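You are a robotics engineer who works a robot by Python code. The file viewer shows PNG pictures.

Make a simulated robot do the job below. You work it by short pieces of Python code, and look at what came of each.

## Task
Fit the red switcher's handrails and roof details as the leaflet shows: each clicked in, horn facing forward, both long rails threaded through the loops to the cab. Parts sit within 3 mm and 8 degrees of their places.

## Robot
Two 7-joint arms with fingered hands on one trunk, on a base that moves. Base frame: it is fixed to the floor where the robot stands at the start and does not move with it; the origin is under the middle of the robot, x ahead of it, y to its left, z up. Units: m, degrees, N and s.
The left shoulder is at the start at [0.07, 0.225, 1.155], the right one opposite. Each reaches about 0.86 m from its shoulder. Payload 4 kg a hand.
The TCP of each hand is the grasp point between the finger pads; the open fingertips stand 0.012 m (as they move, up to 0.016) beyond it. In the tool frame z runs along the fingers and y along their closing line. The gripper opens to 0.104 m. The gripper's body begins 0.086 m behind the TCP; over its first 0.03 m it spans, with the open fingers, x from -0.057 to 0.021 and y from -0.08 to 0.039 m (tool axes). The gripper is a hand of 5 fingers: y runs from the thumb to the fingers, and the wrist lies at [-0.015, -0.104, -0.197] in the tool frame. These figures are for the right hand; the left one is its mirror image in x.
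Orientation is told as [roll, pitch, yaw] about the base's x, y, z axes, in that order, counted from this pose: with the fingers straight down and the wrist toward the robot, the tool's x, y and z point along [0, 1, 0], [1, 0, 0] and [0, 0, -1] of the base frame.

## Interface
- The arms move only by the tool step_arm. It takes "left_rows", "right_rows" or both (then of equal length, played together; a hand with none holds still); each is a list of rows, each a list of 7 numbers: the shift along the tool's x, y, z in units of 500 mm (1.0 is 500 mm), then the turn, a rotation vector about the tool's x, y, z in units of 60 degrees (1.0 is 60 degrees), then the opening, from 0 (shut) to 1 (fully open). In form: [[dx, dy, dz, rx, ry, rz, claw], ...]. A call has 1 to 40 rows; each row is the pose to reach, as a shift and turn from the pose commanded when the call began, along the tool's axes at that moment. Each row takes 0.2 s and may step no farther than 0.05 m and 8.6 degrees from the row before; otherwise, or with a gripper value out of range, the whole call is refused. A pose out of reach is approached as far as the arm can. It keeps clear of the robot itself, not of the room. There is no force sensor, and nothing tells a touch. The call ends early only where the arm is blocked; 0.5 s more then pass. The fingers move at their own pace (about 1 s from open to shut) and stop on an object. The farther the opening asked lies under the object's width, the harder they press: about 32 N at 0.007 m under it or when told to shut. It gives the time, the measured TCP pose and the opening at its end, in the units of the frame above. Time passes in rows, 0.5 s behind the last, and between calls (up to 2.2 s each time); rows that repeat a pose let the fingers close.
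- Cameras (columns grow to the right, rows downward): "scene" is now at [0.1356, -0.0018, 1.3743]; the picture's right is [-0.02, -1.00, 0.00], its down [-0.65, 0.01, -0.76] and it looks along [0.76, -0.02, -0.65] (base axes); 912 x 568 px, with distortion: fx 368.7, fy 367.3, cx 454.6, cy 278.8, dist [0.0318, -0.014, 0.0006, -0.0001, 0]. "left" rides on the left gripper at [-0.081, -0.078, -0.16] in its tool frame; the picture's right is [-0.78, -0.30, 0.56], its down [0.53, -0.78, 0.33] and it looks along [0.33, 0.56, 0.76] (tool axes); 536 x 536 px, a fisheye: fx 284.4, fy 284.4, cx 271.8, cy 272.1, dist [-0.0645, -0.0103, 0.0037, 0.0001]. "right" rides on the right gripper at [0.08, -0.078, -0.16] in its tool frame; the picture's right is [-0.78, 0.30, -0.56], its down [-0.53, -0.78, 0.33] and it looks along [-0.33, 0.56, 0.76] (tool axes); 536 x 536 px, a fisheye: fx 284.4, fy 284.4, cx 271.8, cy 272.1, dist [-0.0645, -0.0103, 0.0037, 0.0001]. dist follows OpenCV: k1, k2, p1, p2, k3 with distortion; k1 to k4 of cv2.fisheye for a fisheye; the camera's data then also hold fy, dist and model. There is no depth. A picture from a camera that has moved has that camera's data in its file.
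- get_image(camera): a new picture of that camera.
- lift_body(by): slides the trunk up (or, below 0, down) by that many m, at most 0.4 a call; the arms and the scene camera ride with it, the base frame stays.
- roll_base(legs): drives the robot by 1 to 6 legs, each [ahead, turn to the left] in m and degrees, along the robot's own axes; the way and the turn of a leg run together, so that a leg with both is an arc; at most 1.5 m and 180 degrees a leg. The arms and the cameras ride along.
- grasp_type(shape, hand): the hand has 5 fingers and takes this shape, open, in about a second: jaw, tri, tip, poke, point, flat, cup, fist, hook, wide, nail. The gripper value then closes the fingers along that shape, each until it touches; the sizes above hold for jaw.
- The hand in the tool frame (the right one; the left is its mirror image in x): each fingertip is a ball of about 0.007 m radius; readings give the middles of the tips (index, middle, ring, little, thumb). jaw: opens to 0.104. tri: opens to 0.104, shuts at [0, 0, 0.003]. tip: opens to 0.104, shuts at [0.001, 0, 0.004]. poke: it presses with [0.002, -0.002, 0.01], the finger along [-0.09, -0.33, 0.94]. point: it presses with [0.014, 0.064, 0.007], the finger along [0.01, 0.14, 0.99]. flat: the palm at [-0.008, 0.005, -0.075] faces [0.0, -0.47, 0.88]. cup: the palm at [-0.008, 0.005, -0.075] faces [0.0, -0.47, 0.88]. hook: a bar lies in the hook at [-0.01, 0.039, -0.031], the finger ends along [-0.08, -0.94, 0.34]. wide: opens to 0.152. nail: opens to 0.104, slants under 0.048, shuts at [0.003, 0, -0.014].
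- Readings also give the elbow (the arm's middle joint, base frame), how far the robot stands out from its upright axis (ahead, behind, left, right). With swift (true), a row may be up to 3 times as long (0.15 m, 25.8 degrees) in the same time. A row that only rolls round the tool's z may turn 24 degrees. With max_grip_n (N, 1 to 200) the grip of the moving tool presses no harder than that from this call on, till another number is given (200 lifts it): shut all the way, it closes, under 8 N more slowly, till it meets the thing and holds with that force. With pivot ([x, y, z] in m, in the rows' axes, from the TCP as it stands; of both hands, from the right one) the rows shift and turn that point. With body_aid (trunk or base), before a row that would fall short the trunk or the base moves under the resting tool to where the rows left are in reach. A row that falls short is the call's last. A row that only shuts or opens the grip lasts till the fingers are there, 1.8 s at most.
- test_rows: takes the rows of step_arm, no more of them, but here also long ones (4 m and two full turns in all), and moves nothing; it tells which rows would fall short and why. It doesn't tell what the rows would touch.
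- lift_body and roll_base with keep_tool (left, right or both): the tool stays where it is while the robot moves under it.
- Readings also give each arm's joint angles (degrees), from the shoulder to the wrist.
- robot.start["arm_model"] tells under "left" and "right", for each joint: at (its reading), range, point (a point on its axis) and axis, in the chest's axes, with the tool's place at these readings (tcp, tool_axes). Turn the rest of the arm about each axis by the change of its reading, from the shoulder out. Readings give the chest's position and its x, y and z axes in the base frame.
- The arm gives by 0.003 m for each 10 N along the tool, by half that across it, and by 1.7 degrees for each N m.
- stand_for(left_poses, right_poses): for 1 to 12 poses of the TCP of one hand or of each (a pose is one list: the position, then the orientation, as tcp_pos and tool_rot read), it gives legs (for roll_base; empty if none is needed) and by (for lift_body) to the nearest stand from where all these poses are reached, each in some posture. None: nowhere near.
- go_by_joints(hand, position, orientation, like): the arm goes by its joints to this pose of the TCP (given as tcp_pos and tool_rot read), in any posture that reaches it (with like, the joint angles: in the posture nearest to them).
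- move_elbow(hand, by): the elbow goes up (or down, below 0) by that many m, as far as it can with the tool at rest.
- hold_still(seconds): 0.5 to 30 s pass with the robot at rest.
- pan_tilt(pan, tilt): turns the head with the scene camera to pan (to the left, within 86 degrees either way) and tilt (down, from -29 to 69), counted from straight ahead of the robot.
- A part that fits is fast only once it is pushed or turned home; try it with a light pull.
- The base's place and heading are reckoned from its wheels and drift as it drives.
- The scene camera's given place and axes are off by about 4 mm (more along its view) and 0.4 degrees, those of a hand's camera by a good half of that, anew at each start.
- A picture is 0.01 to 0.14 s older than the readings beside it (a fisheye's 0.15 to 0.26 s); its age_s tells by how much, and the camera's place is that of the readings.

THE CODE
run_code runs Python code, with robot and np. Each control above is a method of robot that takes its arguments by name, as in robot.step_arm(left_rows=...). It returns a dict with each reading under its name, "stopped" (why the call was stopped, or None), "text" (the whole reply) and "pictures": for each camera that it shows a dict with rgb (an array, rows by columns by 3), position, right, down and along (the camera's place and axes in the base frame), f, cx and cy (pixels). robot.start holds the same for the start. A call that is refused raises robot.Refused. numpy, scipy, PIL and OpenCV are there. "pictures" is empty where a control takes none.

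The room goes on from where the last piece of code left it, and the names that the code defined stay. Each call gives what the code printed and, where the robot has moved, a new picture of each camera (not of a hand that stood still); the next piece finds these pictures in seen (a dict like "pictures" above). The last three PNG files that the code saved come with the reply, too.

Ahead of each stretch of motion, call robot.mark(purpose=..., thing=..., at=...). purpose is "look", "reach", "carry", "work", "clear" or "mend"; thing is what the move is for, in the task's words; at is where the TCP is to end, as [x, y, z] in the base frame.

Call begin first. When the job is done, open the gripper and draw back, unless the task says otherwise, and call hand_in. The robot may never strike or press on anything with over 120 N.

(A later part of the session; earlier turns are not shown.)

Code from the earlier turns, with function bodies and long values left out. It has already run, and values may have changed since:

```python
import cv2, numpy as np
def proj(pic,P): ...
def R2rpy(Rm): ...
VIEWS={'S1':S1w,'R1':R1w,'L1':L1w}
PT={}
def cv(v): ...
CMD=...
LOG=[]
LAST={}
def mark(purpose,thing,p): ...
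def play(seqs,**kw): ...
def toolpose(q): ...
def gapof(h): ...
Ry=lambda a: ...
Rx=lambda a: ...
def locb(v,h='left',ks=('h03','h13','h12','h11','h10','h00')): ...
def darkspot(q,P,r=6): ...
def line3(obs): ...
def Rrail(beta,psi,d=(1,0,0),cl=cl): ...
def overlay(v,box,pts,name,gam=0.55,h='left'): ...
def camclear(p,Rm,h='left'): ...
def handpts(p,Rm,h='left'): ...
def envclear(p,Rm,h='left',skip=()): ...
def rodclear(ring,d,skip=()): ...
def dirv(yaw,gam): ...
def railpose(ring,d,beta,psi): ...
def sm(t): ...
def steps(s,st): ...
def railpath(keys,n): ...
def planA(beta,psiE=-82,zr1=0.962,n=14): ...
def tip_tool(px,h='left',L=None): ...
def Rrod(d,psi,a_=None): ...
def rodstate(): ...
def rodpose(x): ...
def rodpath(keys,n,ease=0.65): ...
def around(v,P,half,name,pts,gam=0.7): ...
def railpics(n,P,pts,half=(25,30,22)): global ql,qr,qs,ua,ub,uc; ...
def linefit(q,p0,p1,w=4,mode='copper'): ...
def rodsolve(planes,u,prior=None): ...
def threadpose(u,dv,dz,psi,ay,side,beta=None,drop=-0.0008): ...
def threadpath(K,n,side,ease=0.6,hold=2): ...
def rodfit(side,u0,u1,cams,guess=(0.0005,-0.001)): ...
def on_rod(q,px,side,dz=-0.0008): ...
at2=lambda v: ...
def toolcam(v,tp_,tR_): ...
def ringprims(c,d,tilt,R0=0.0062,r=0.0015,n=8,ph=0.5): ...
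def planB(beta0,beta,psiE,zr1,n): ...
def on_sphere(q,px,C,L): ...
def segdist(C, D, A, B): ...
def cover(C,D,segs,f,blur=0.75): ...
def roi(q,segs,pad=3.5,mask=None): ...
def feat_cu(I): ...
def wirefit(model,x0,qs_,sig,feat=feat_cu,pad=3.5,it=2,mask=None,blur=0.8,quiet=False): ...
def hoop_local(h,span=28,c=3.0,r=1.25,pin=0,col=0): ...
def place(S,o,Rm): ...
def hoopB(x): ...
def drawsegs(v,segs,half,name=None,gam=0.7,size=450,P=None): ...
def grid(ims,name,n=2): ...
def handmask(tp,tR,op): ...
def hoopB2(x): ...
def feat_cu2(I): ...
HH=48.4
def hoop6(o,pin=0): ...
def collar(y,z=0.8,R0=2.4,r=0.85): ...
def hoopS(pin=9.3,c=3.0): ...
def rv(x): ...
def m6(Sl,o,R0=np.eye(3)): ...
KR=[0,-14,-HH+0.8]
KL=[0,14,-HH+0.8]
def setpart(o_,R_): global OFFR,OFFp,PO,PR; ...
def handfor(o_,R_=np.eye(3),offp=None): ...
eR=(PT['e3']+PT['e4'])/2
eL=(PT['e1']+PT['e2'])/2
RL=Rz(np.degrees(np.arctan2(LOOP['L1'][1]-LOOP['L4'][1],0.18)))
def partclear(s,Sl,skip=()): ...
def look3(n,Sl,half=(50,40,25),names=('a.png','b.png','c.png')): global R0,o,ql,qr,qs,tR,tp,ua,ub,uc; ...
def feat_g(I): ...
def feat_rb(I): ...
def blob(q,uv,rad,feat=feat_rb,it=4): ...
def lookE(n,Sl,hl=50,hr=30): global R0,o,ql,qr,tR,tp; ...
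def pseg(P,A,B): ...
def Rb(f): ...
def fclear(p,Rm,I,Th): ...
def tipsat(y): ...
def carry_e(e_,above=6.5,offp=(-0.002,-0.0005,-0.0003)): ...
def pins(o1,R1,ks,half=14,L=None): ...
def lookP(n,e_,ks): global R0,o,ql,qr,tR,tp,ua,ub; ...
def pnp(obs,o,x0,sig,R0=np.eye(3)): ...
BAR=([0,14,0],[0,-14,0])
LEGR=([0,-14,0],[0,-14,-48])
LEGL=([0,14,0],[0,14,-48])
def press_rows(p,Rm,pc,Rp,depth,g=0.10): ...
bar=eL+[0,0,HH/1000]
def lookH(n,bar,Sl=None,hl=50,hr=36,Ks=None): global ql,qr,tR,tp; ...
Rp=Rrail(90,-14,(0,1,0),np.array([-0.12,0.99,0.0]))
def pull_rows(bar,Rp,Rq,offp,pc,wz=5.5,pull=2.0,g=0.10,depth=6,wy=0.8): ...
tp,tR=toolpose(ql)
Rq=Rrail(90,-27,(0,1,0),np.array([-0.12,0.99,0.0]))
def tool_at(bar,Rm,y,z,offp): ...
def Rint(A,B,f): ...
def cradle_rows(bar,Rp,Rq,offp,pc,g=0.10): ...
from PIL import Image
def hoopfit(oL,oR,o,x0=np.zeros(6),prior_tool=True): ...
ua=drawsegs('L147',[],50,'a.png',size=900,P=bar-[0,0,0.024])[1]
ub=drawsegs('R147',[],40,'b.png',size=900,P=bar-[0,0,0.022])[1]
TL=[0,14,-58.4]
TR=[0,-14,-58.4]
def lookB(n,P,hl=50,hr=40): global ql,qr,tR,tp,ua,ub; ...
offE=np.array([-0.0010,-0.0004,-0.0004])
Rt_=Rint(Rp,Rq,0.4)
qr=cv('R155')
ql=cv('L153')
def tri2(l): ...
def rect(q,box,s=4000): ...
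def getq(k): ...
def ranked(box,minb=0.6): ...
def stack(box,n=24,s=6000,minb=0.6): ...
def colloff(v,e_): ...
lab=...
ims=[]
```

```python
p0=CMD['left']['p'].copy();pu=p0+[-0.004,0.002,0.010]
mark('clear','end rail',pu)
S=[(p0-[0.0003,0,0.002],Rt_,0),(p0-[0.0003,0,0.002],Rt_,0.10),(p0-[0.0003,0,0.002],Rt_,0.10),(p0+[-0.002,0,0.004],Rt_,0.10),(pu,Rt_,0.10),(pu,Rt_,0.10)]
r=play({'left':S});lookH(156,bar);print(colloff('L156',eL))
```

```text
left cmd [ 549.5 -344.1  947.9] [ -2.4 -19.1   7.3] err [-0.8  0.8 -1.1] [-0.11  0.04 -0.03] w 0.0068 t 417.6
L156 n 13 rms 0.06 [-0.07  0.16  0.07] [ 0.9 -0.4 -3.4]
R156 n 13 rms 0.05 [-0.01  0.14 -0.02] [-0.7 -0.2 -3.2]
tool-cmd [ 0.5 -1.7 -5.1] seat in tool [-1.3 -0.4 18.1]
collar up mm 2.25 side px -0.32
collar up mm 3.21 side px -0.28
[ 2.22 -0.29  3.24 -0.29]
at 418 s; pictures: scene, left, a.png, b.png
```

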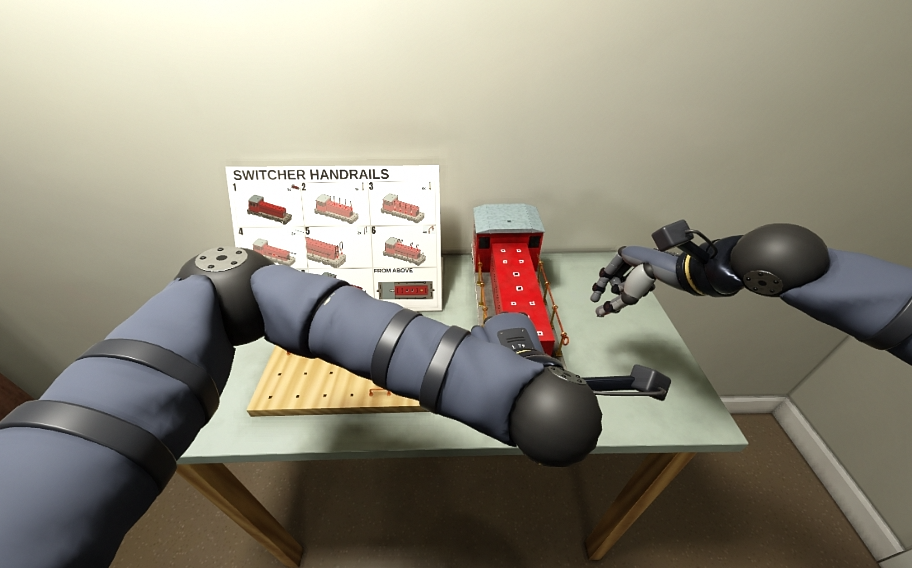

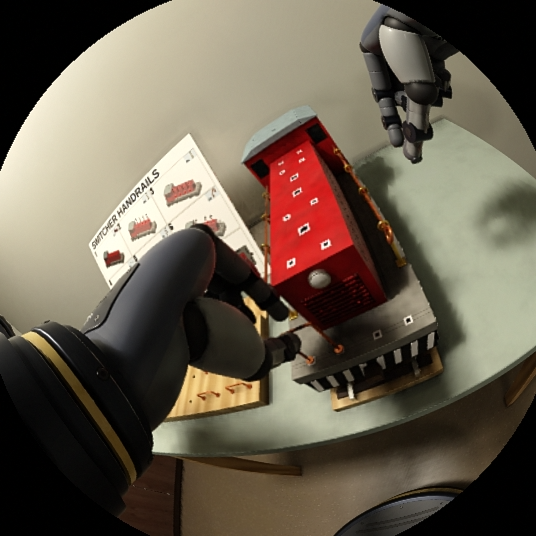

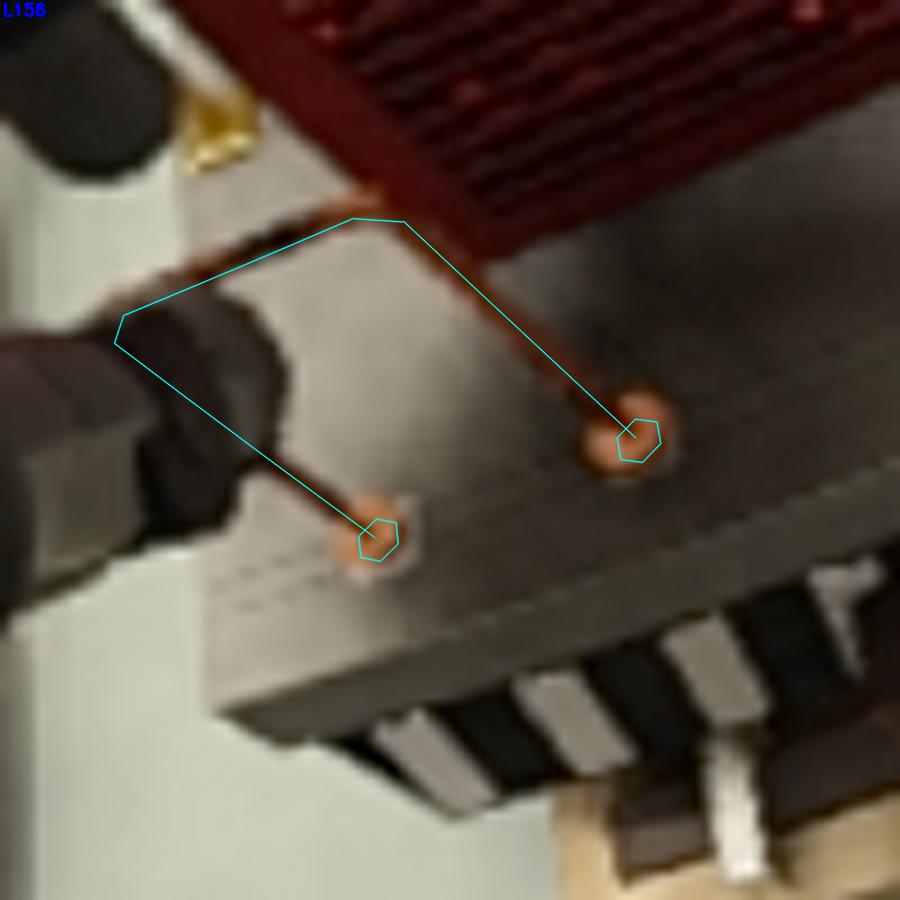

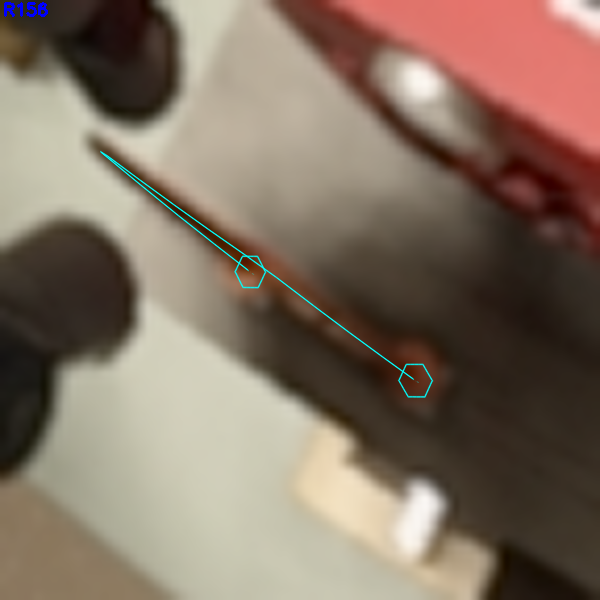

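```python
lookH(157,bar);print(colloff('L157',eL))
ims=[drawsegs(v,[],22,size=500,P=bar-[0,0,0.022],gam=0.55)[0] for v in('R153','R157','R145')]+[drawsegs(v,[],26,size=500,P=eL,gam=0.55)[0] for v in('L153','L157','L145')]
Image.fromarray(np.vstack([np.hstack(ims[:3]),np.hstack(ims[3:])])).save('c.png')
```

```text
L157 n 13 rms 0.06 [-0.07  0.16  0.07] [ 0.9 -0.4 -3.4]
R157 n 13 rms 0.05 [-0.01  0.15 -0.02] [-0.7 -0.2 -3.2]
tool-cmd [ 0.5 -1.7 -5.1] seat in tool [-1.3 -0.4 18.1]
collar up mm 2.25 side px -0.31
collar up mm 3.26 side px -0.27
[ 2.22 -0.29  3.29 -0.28]
at 418 s; pictures: a.png, b.png, c.png
```

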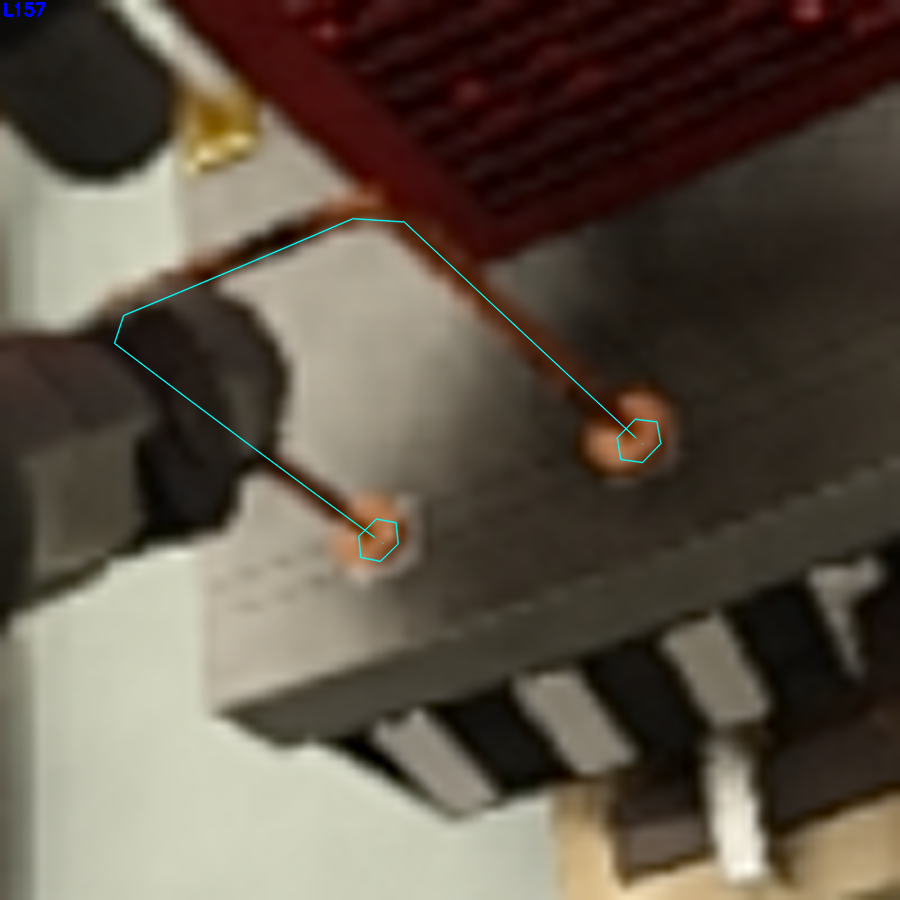

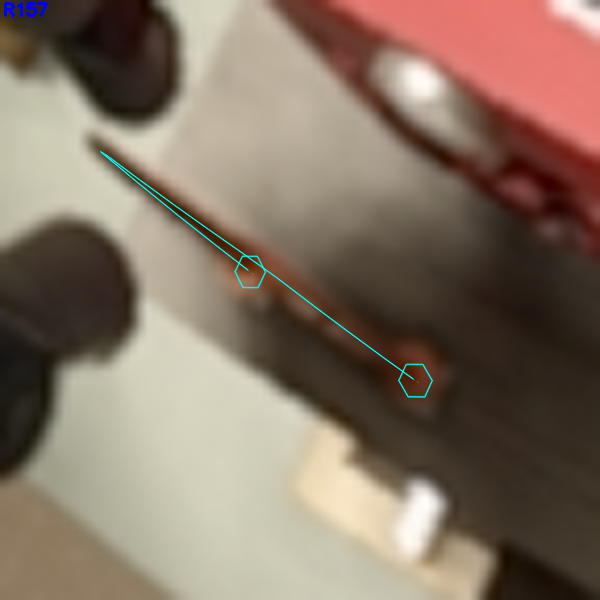

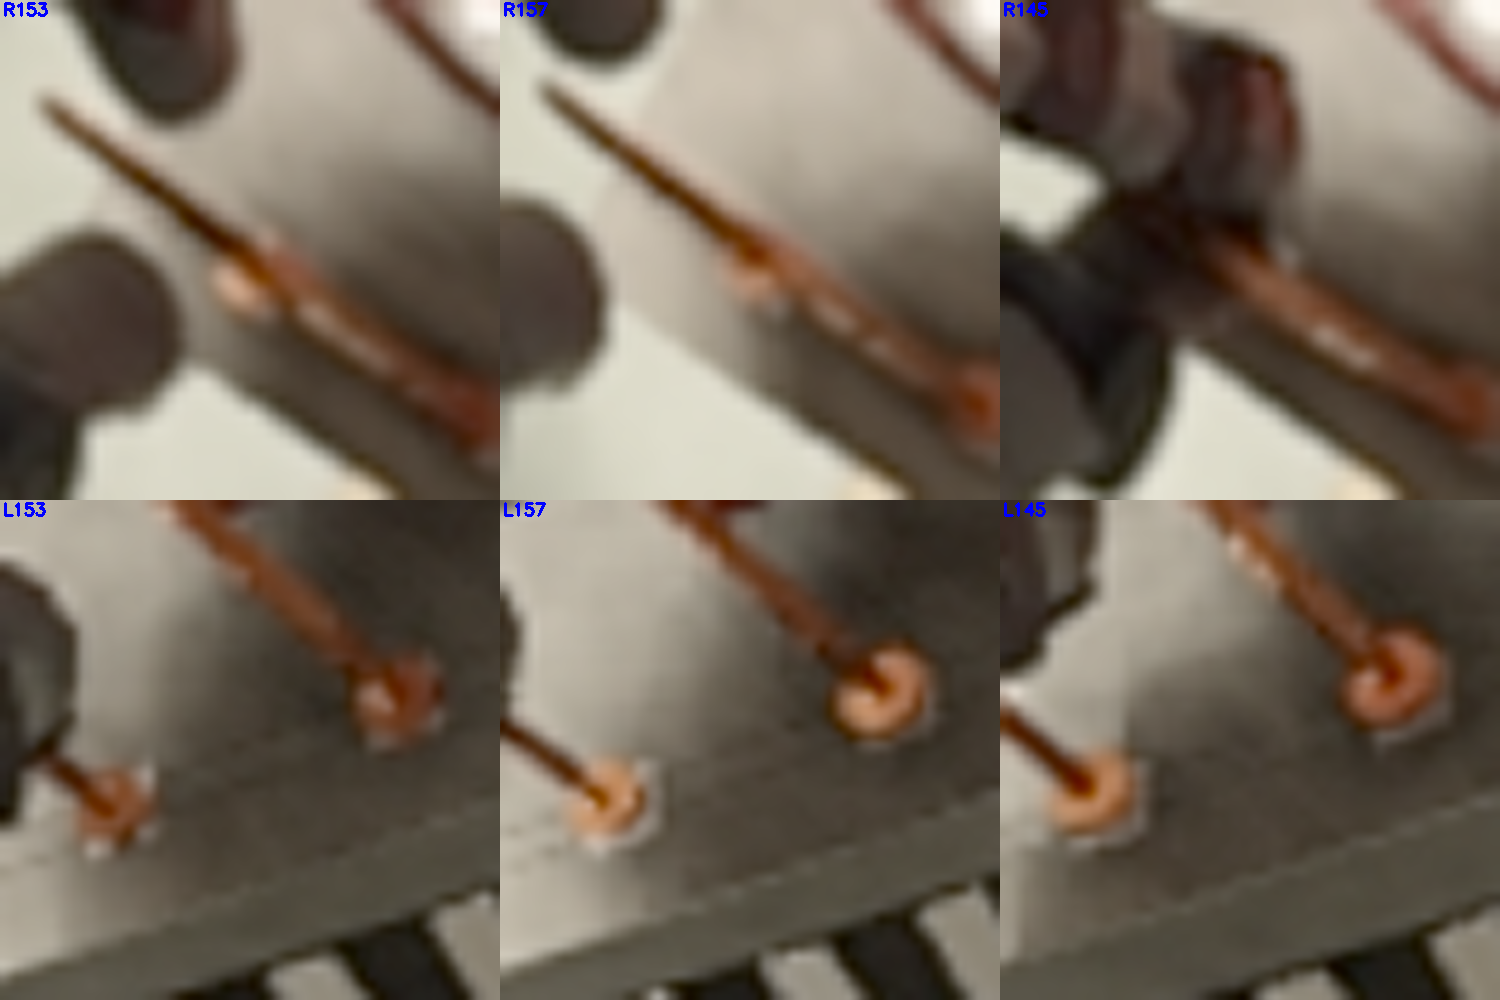

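```python
p0=CMD['left']['p'].copy()
Rq=Rint(Rp,Rq,0.75) if R2rpy(Rq)[1]<-26 else Rq;print(R2rpy(Rq))
pp=tool_at(bar+[0,0,0.0016],Rq,0.9,6.4,offE);print((pp*1000).round(1))
mark('mend','end rail',pp+[0,0,0.0135])
S=[((p0+pp)/2,Rint(Rt_,Rq,0.6),0.10),(pp+[0,0,0.001],Rq,0.10),(pp,Rq,0.10),(pp,Rq,0.10),(pp,Rq,0),(pp,Rq,0),(pp,Rq,0)]
S+=[(pp+[0,0,z/1000],Rq,0) for z in(3,10,21,32,35,28,18,13,13,13,13)]
r=play({'left':S},max_grip_n=4);print('gap',gapof('left'));lookB(158,bar-[0,0,0.018])
```

```text
[ -3.0225 -23.568    7.5228]
[ 553.3 -346.1  933. ]
left cmd [ 553.3 -346.1  946. ] [ -3.  -23.6   7.5] err [-0.6 -1.8 -0.8] [-0.17  0.05 -0.19] w 0.0 t 421.7
gap 0.013331916591398252
L158 n 12 rms 0.08 [-0.08  0.01  0.15] [-0.2 -1.1  0.1]
R158 n 13 rms 0.04 [-0.01  0.12 -0.04] [-0.6 -0.2 -2.6]
tool-cmd [-0.4 -0.7 -1.2]
at 422 s; pictures: scene, left, a.png, b.png
```

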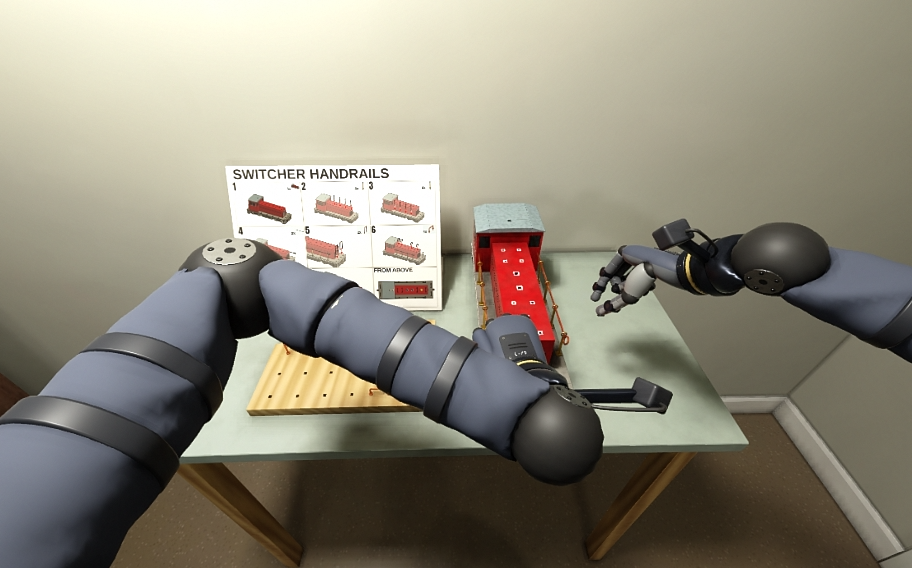

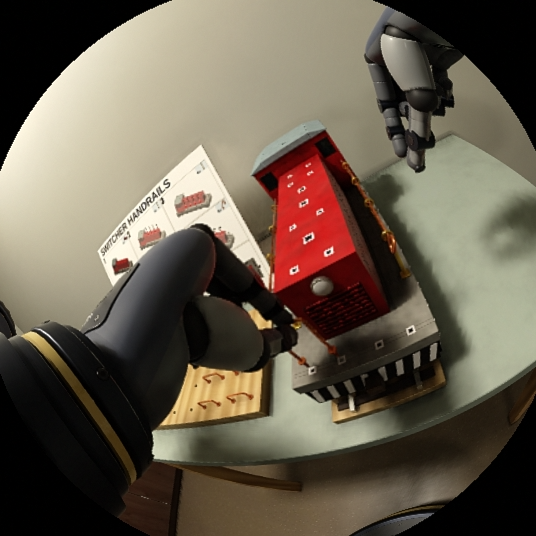

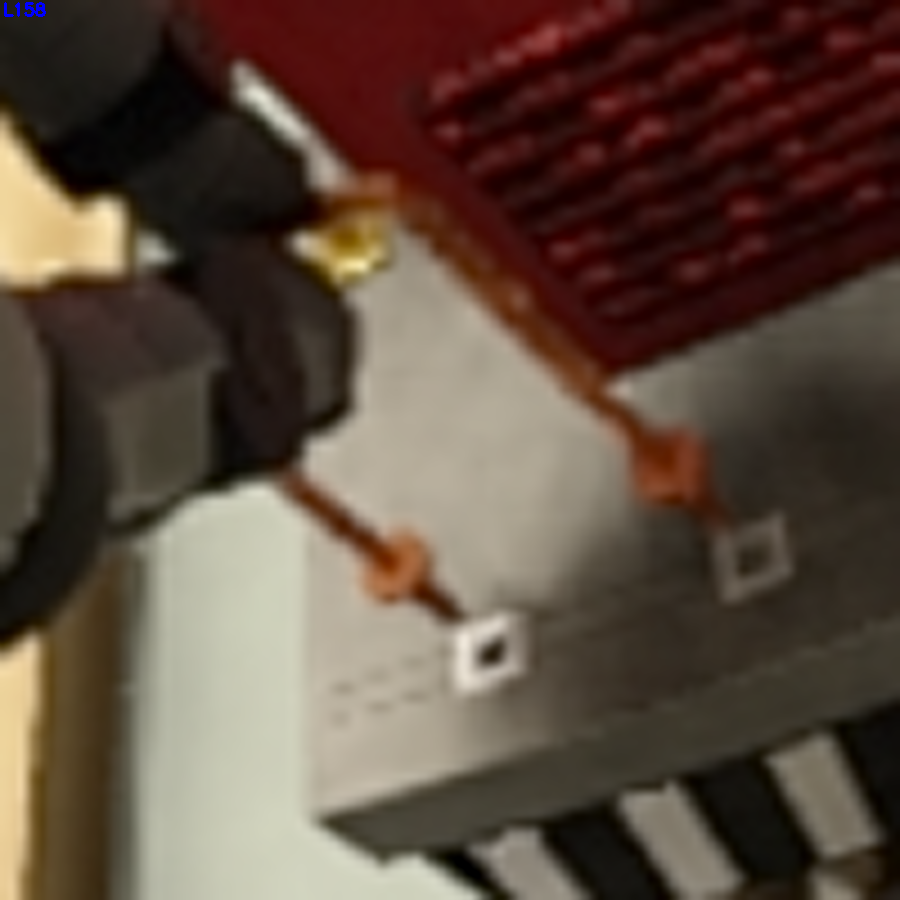

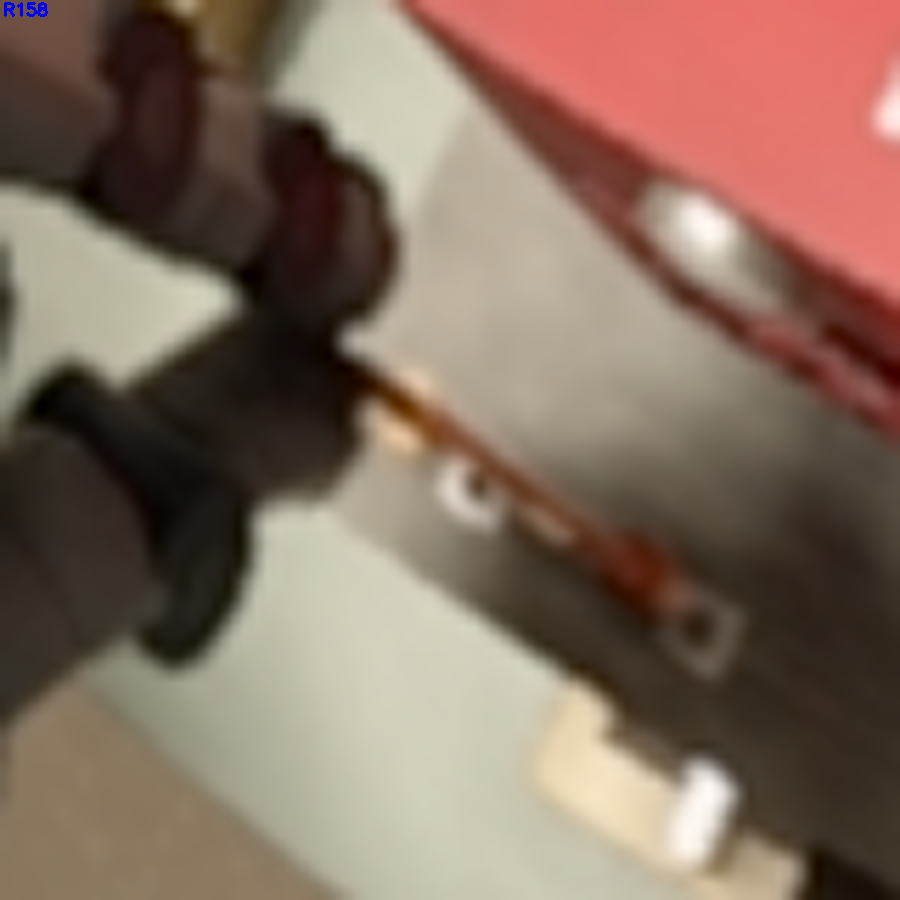

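```python
bL=blob(ql,ua(397,570),5,it=8);bR=blob(ql,ua(668,466),5,it=8);cR=blob(qr,ub(638,568),4,it=8);print(cR,ub(638,568))
o0=bar+[0,0,0.014]
obs=[(ql,KL,bL,0.3),(ql,KR,bR,0.3),(ql,LEGL,ua(295,486),0.4),(ql,LEGR,ua(560,355),0.4),(ql,BAR,ua(345,195),0.6),(ql,TL,ua(455,613),0.6),(ql,TR,ua(722,520),0.8),
(qr,BAR,ub(370,382),0.3),(qr,LEGR,ub(560,508),0.3),(qr,KR,ub(638,568),0.35),(qr,KL,ub(402,410),0.35)]
x=pnp(obs,o0,np.zeros(6),np.array([5,5,3,5,8,8]),RL);o=o0+x[:3]/1000;R0=rv(x[3:])@RL
pins(o,R0,['e1','e2']);print('bar',((o-bar)*1000).round(1),'in tool',(tR.T@(o-tp)*1000).round(1),'dir',(tR.T@R0[:,1]).round(3))
sg=place(hoopS(10.5),o,R0);drawsegs('L158',sg,50,'a.png',size=900);drawsegs('R158',sg,30,'b.png',size=900)
```

```text
[ 99.0514 373.6131] [ 99.2556 373.0333]
pnp [ 0.37 -0.34  1.74  0.98 -1.4  -0.08] sd [0.3  0.53 0.4  0.66 0.42 0.64] res [-0.6  0.1 -0.5 -0.8  0.2  0.  -1.2 -0.5  0.3 -0.3 -0.1  1.  -1.6  0.2 -0.   1.9  0.7]
e1 [1.82 0.66 5.51] e2 [1.79 0.66 5.03] rot [ 0.98 -1.4  -0.2 ]
bar [ 0.4 -0.3 15.7] in tool [-0.9  1.5  4.6] dir [ 0.992  0.127 -0.018]
at 422 s; pictures: a.png, b.png
```

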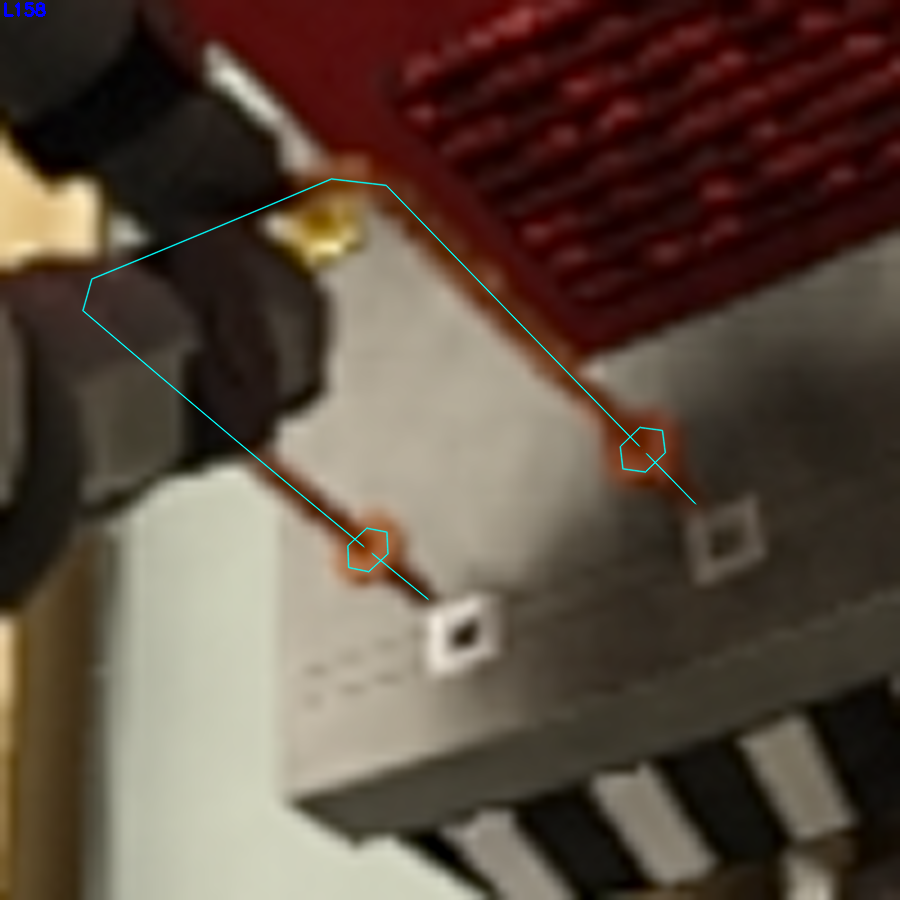

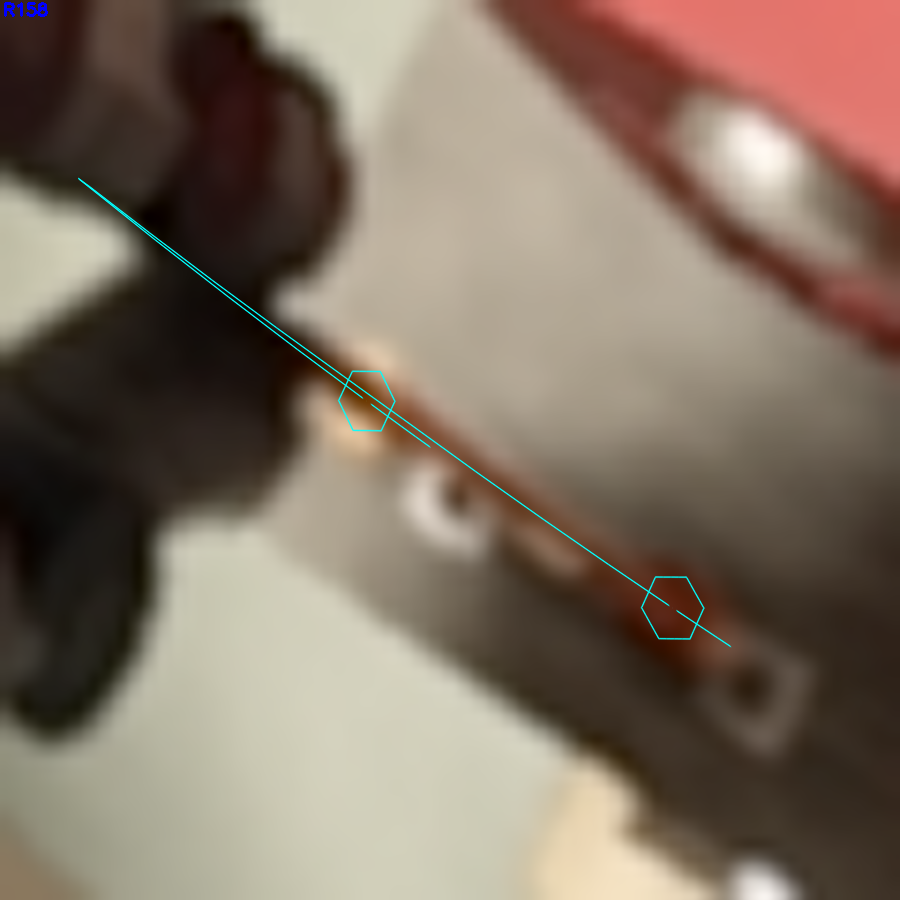

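```python
KLb=[0,14,-46.6];KRb=[0,-14,-46.6]
def fitH(obs,o0,ks,x0=np.zeros(6)):
    global o,R0
    x=pnp(obs,o0,np.array(x0,float),np.array([5,5,3,5,8,8]),RL);o=o0+x[:3]/1000;R0=rv(x[3:])@RL
    pins(o,R0,ks);print('in tool',(tR.T@(o-tp)*1000).round(1),'dir',(tR.T@R0[:,1]).round(3));setpart(o,R0)
obs[0]=(ql,KLb,bL,0.3);obs[1]=(ql,KRb,bR,0.3);obs[-1]=(qr,KLb,ub(402,410),0.35);obs[-2]=(qr,KRb,ub(638,568),0.35)
fitH(obs,o0,['e1','e2'])
T=handfor(bar+[0,0,0.0125],RL,np.array([-0.0007,-0.0006,-0.0008]));print((T[0]*1000).round(1),R2rpy(T[1]))
mark('mend','end rail',T[0])
r=play({'left':[T]*4},max_grip_n=4);print('gap',gapof('left'));lookB(159,bar-[0,0,0.020])
o=tp+tR@PO;R0=tR@PR;pins(o,R0,['e1','e2'])
```

```text
pnp [ 0.41 -0.41  1.04  1.01 -1.29 -0.  ] sd [0.31 0.53 0.45 0.69 0.47 0.65] res [-1.  -0.2 -0.8 -1.2  0.3  0.2 -2.3  0.2  1.   0.2  0.4  1.1 -1.6  0.  -0.   1.6  0.7]
e1 [1.74 0.62 4.81] e2 [1.74 0.63 4.32] rot [ 1.01 -1.29 -0.13]
in tool [-0.9  1.2  5.2] dir [ 0.992  0.126 -0.019]
[ 553.3 -345.7  943.2] [ -3.9277 -22.1536   7.8797]
left cmd [ 553.3 -345.7  943.2] [ -3.9 -22.2   7.9] err [ 0.1  0.8 -0.2] [ 0.11  0.07 -0.23] w 0.0 t 422.6
gap 0.013331916591398252
L159 n 13 rms 0.09 [-0.05  0.13  0.13] [-0.2  1.   0.1]
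R159 n 13 rms 0.04 [ 0.01  0.15 -0.03] [-0.6  0.  -2.5]
tool-cmd [-0.6 -0.5 -1.3]
e1 [0.09 0.35 1.53] e2 [0.06 0.35 1.42] rot [ 0.21  0.04 -0.19]
at 423 s; pictures: scene, left, a.png, b.png
```

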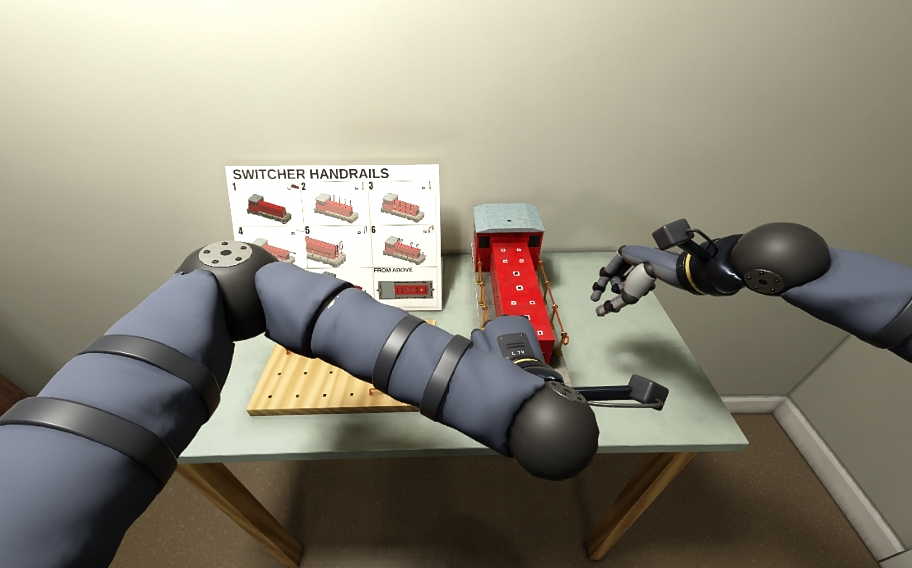

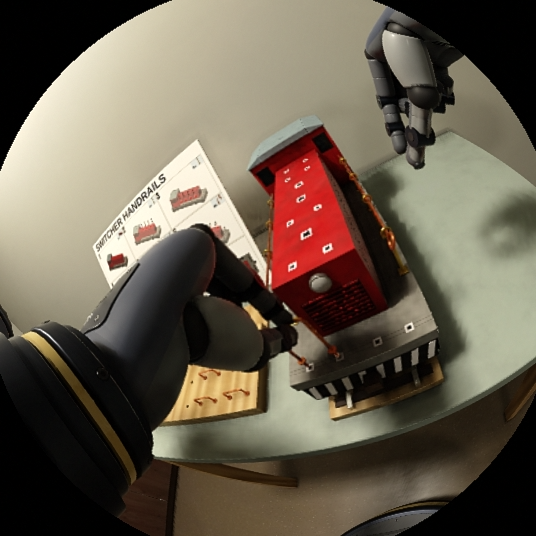

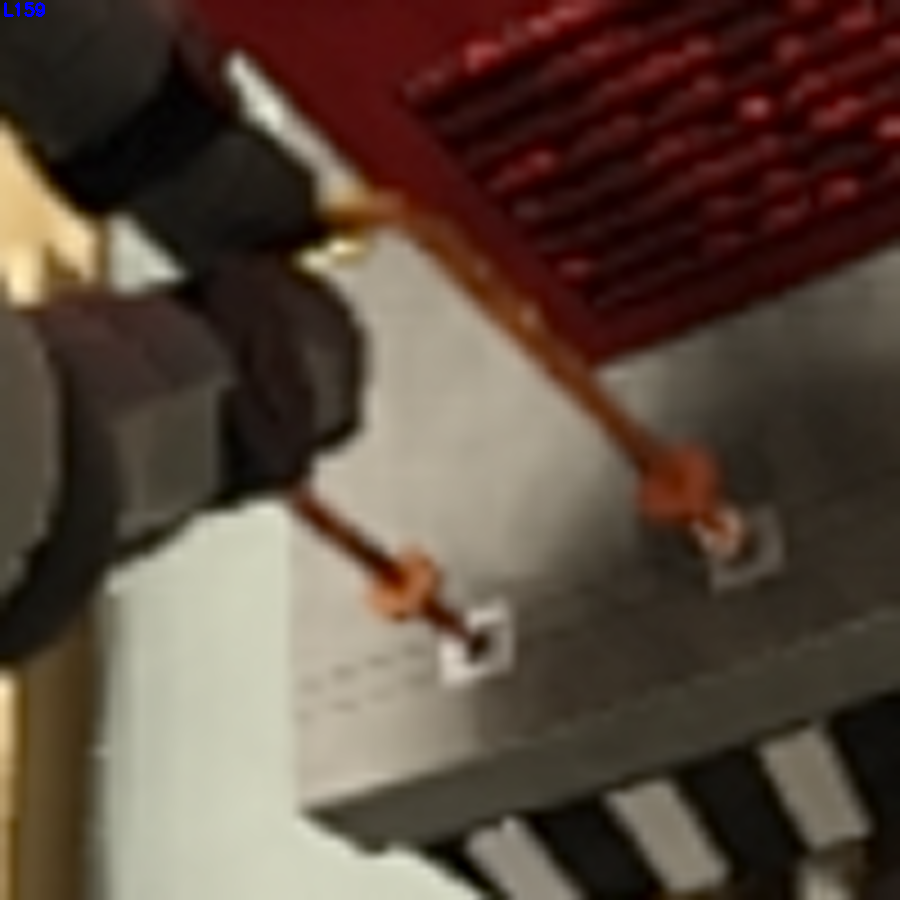

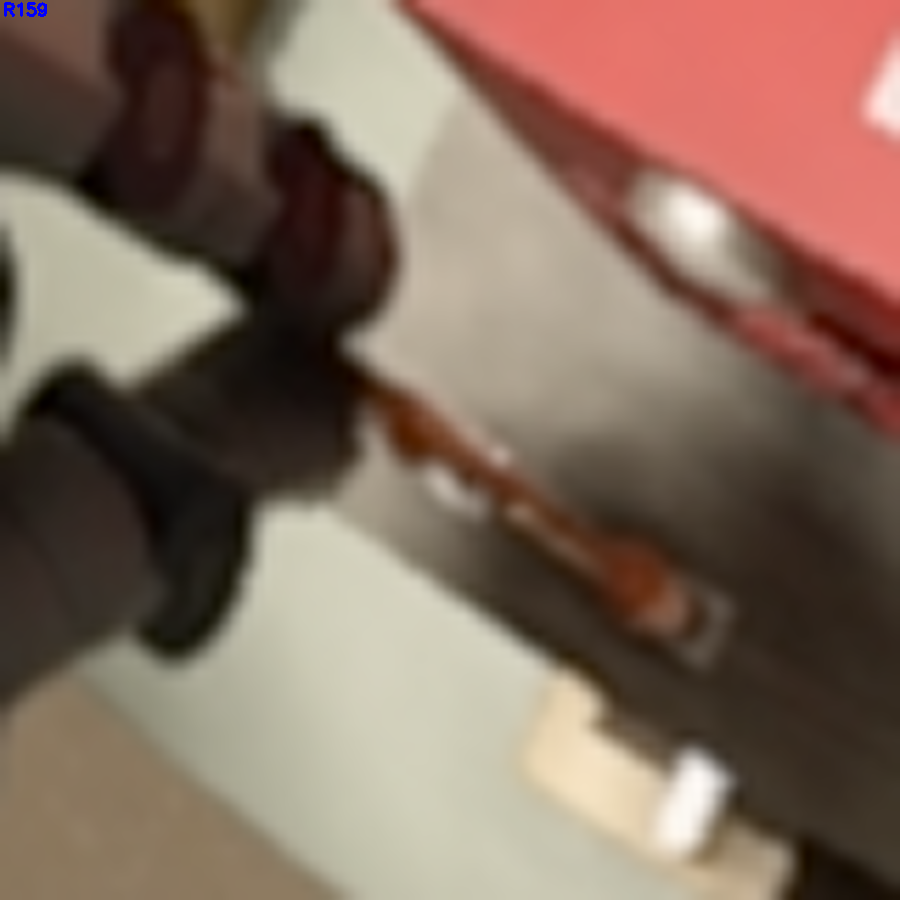

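```python
p0=CMD['left']['p'].copy()+[0,-0.0002,0];Rm=CMD['left']['R'].copy()
mark('mend','end rail',p0-[0,0,0.0075])
r=play({'left':[(p0-[0,0,z/1000],Rm,0) for z in(1.5,3.5,5.5,7.5,7.5,7.5)]},max_grip_n=4);print('gap',gapof('left'));lookH(160,bar)
```

```text
left cmd [ 553.3 -345.9  935.7] [ -3.9 -22.2   7.9] err [ 0.1  0.2 -0.4] [ 0.11  0.07 -0.23] w 0.0 t 423.9
gap 0.013331916591398252
L160 n 11 rms 0.07 [-0.13  0.01  0.16] [1.3 0.5 0.4]
R160 n 13 rms 0.04 [ 0.01  0.16 -0.03] [-0.7 -0.  -2.5]
tool-cmd [-0.7 -0.5 -1. ] seat in tool [-0.6 -0.6  9.6]
collar up mm 4.7 side px -0.21
collar up mm 5.92 side px -0.6
at 424 s; pictures: scene, left, a.png, b.png
```

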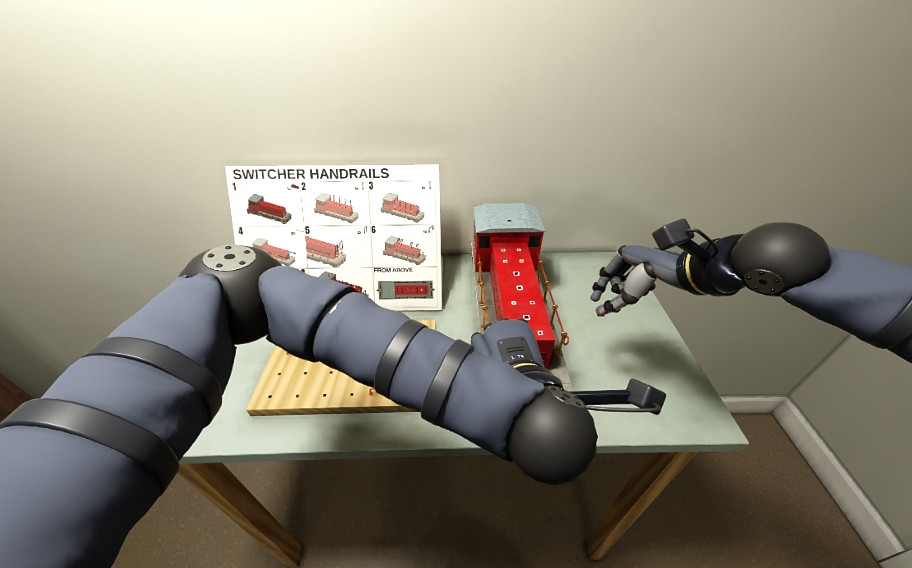

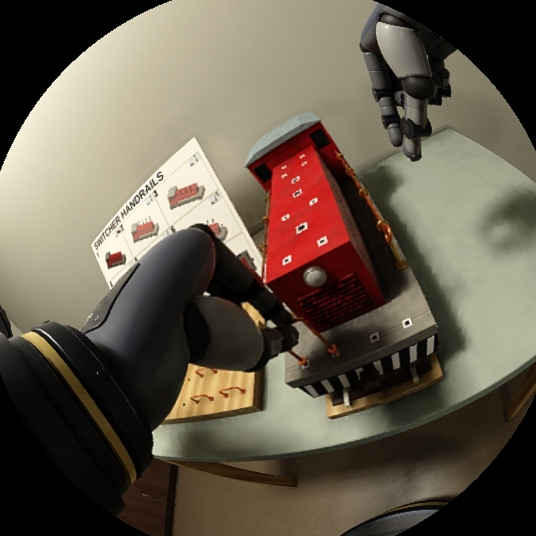

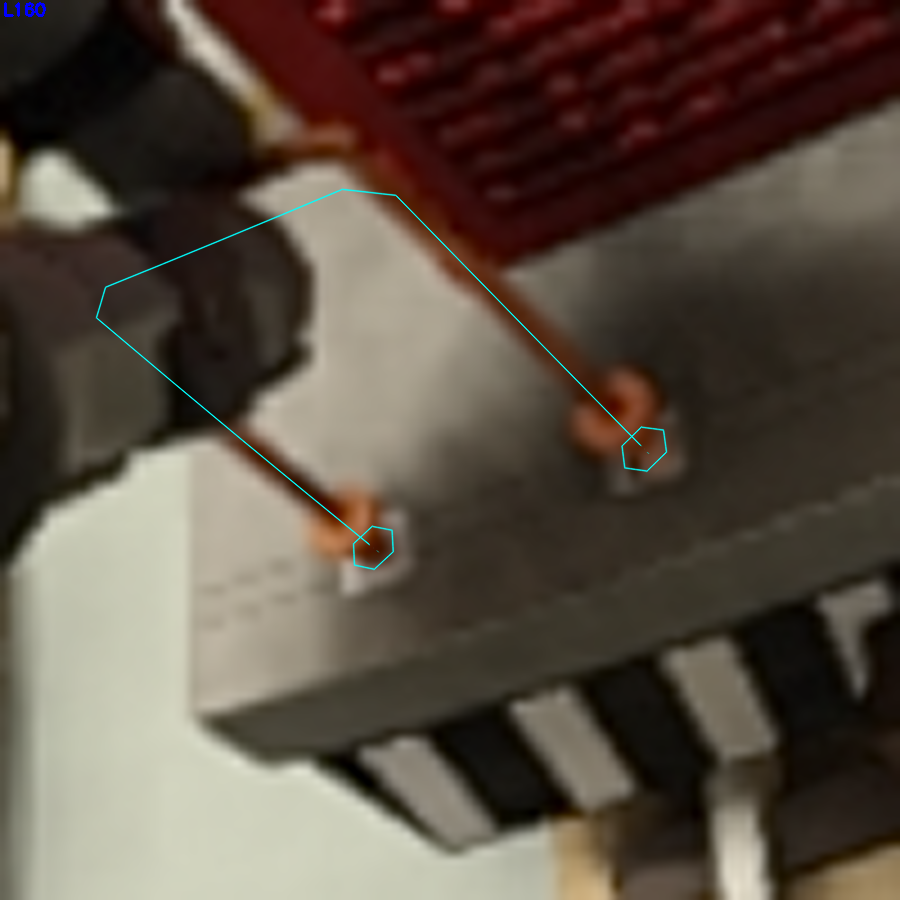

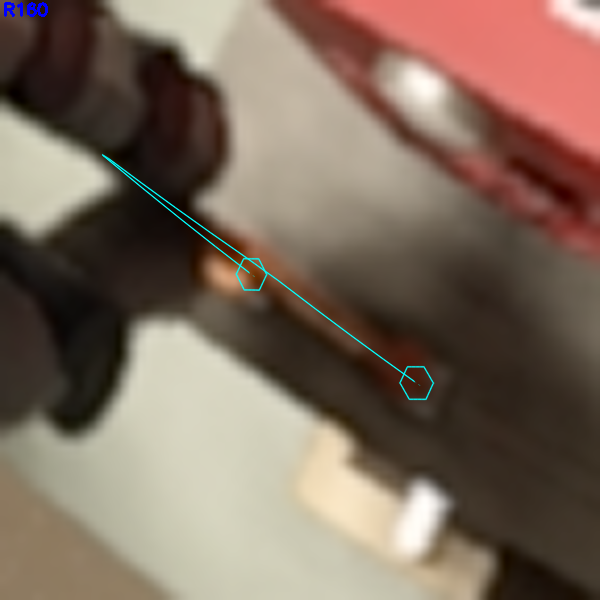

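```python
p0=CMD['left']['p'].copy();Rm=CMD['left']['R'].copy()
offE=np.array([-0.0010,-0.0005,-0.0005])
pc=tool_at(bar,Rp,1.2,11.5,offE);up=pc+[0,0,0.007]
mark('work','end rail',up)
S=[(p0,Rm,0.10),(p0,Rm,0.10),((p0+up)/2+[-0.0003,0,0],Rint(Rm,Rp,0.5),0.10),(up,Rp,0.10),(up,Rp,0),(up,Rp,0),(up,Rp,0)]
r=play({'left':S},max_grip_n=4);print('gap',gapof('left'));lookH(161,bar)
```

```text
left cmd [ 552.7 -346.   943.9] [ -1.7 -13.9   7.1] err [ 0.4 -0.3 -2.2] [ 0.01 -0.   -0.1 ] w 0.0 t 427.2
gap 0.011269871339105874
L161 n 13 rms 0.07 [-0.    0.14  0.15] [1.4 0.7 0.8]
R161 n 13 rms 0.04 [ 0.01  0.17 -0.04] [-0.7  0.  -2.5]
tool-cmd [-0.2 -0.4 -0.4] seat in tool [-0.6 -1.3 18.2]
collar up mm 2.34 side px -0.61
collar up mm 2.57 side px -1.22
at 435 s; pictures: scene, left, a.png, b.png
```

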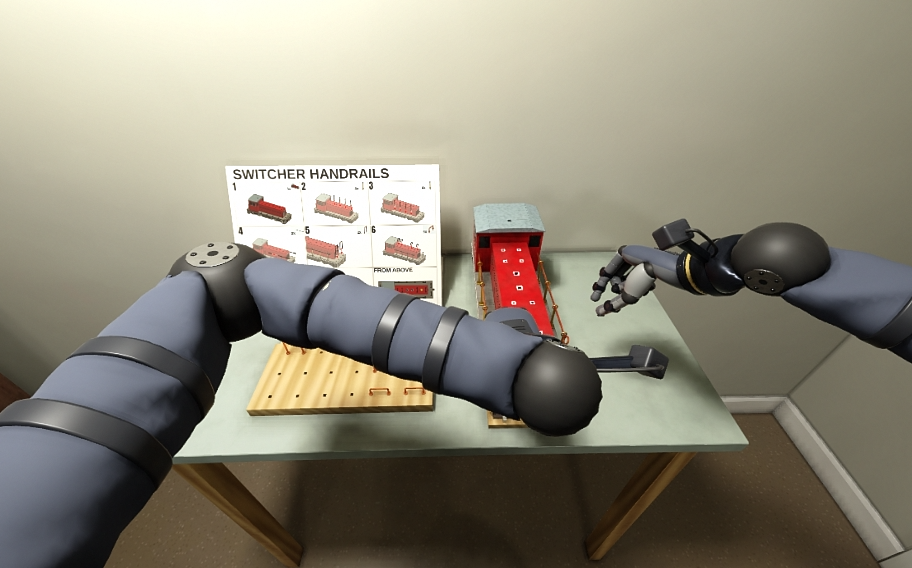

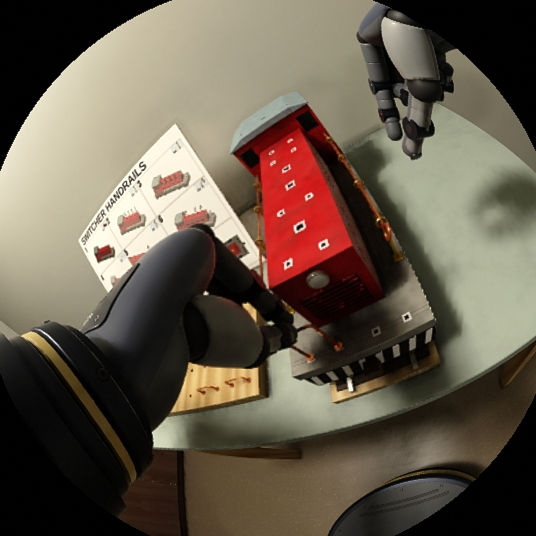

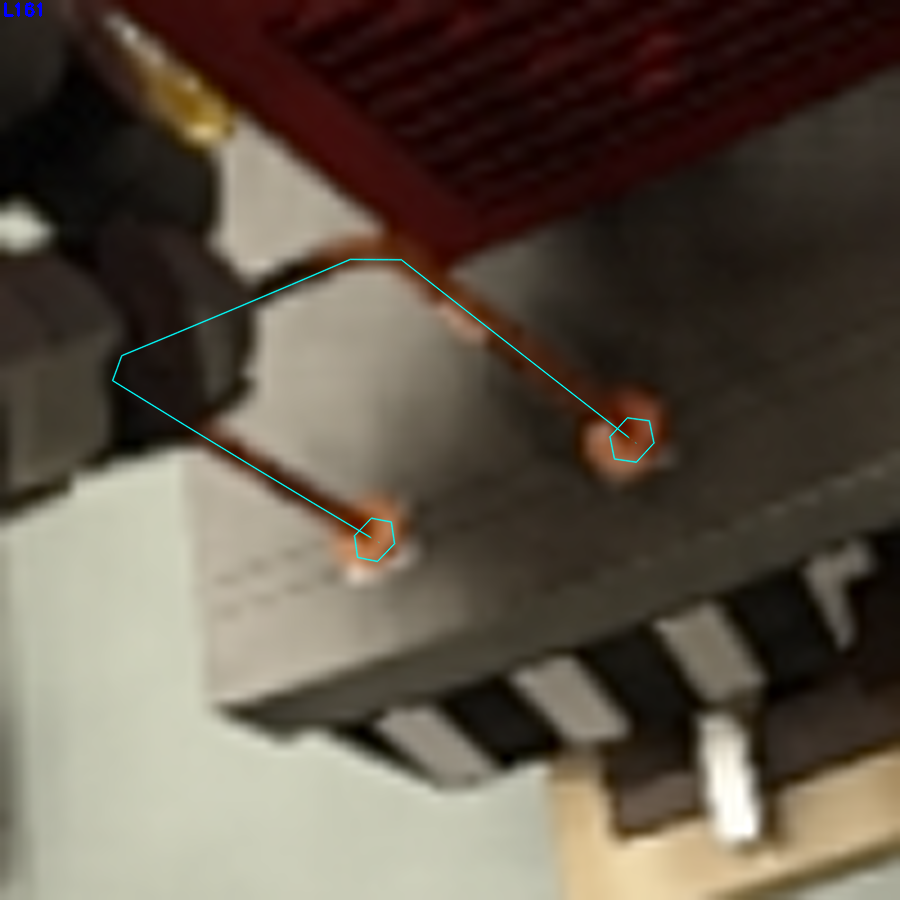

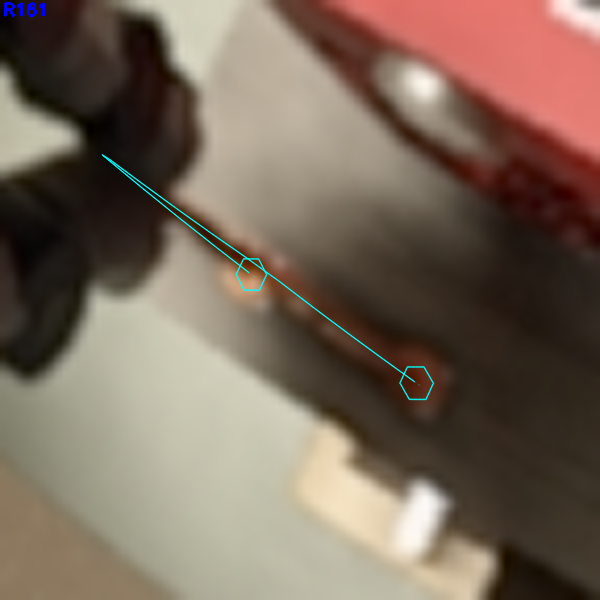

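```python
pc2=pc+[-0.0003,0,0];dep=np.array([0.0005,0,-0.0056])
mark('work','end rail',pc2+dep)
S=[(pc2+[0,0,0.0035],Rp,0),(pc2+[0,0,0.001],Rp,0)]+[(pc2+dep*f,Rp,0) for f in(0.25,0.65,1,1,1)]
r=play({'left':S},max_grip_n=4);print('gap',gapof('left'),LAST['left_fingertips']);lookH(162,bar)
up=pc2+[-0.002,0.002,0.012]
mark('clear','end rail',up)
S=[(pc2+dep*0.4,Rp,0),(pc2+[0,0,0.002],Rp,0),(pc2+[-0.0005,0.0005,0.007],Rp,0.12),(up,Rp,0.12),(up,Rp,0.12),(up,Rp,0.12)]
r=play({'left':S});lookH(163,bar)
```

```text
left cmd [ 552.9 -346.   931.3] [ -1.7 -13.9   7.1] err [-1.5 -0.7  4.4] [-0.14 -0.32 -0.15] w 0.0 t 437.5
gap 0.007511324783285569 [[-0.0015, 0.0041, 0.0043], [0.0079, -0.0031, -0.0556], [0.0251, -0.0052, -0.061], [0.0361, -0.0067, -0.068], [0.0002, -0.0031, 0.003]]
L162 n 13 rms 0.08 [0.09 0.02 0.2 ] [1.  1.4 1.1]
R162 n 13 rms 0.06 [-0.01  0.07  0.04] [-1.2 -0.4 -0.5]
tool-cmd [-1.2 -1.1  4.8] seat in tool [-0.2  1.3 11.2]
collar up mm 1.5 side px -0.49
collar up mm 1.21 side px 0.05
left cmd [ 550.4 -344.   948.9] [ -1.7 -13.9   7.1] err [0.2 1.2 0. ] [0.3  0.03 0.07] w 0.01 t 439.0
L163 n 13 rms 0.06 [0.03 0.   0.15] [0.1 0.5 0.9]
R163 n 13 rms 0.05 [-0.    0.14  0.  ] [ 0.7  0.7 -1.4]
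tool-cmd [-0.1 -0.3 -0.5] seat in tool [-2.8 -0.6 23.5]
collar up mm 1.8 side px -0.5
collar up mm 1.8 side px -0.06
at 439 s; pictures: scene, left, a.png, b.png
```

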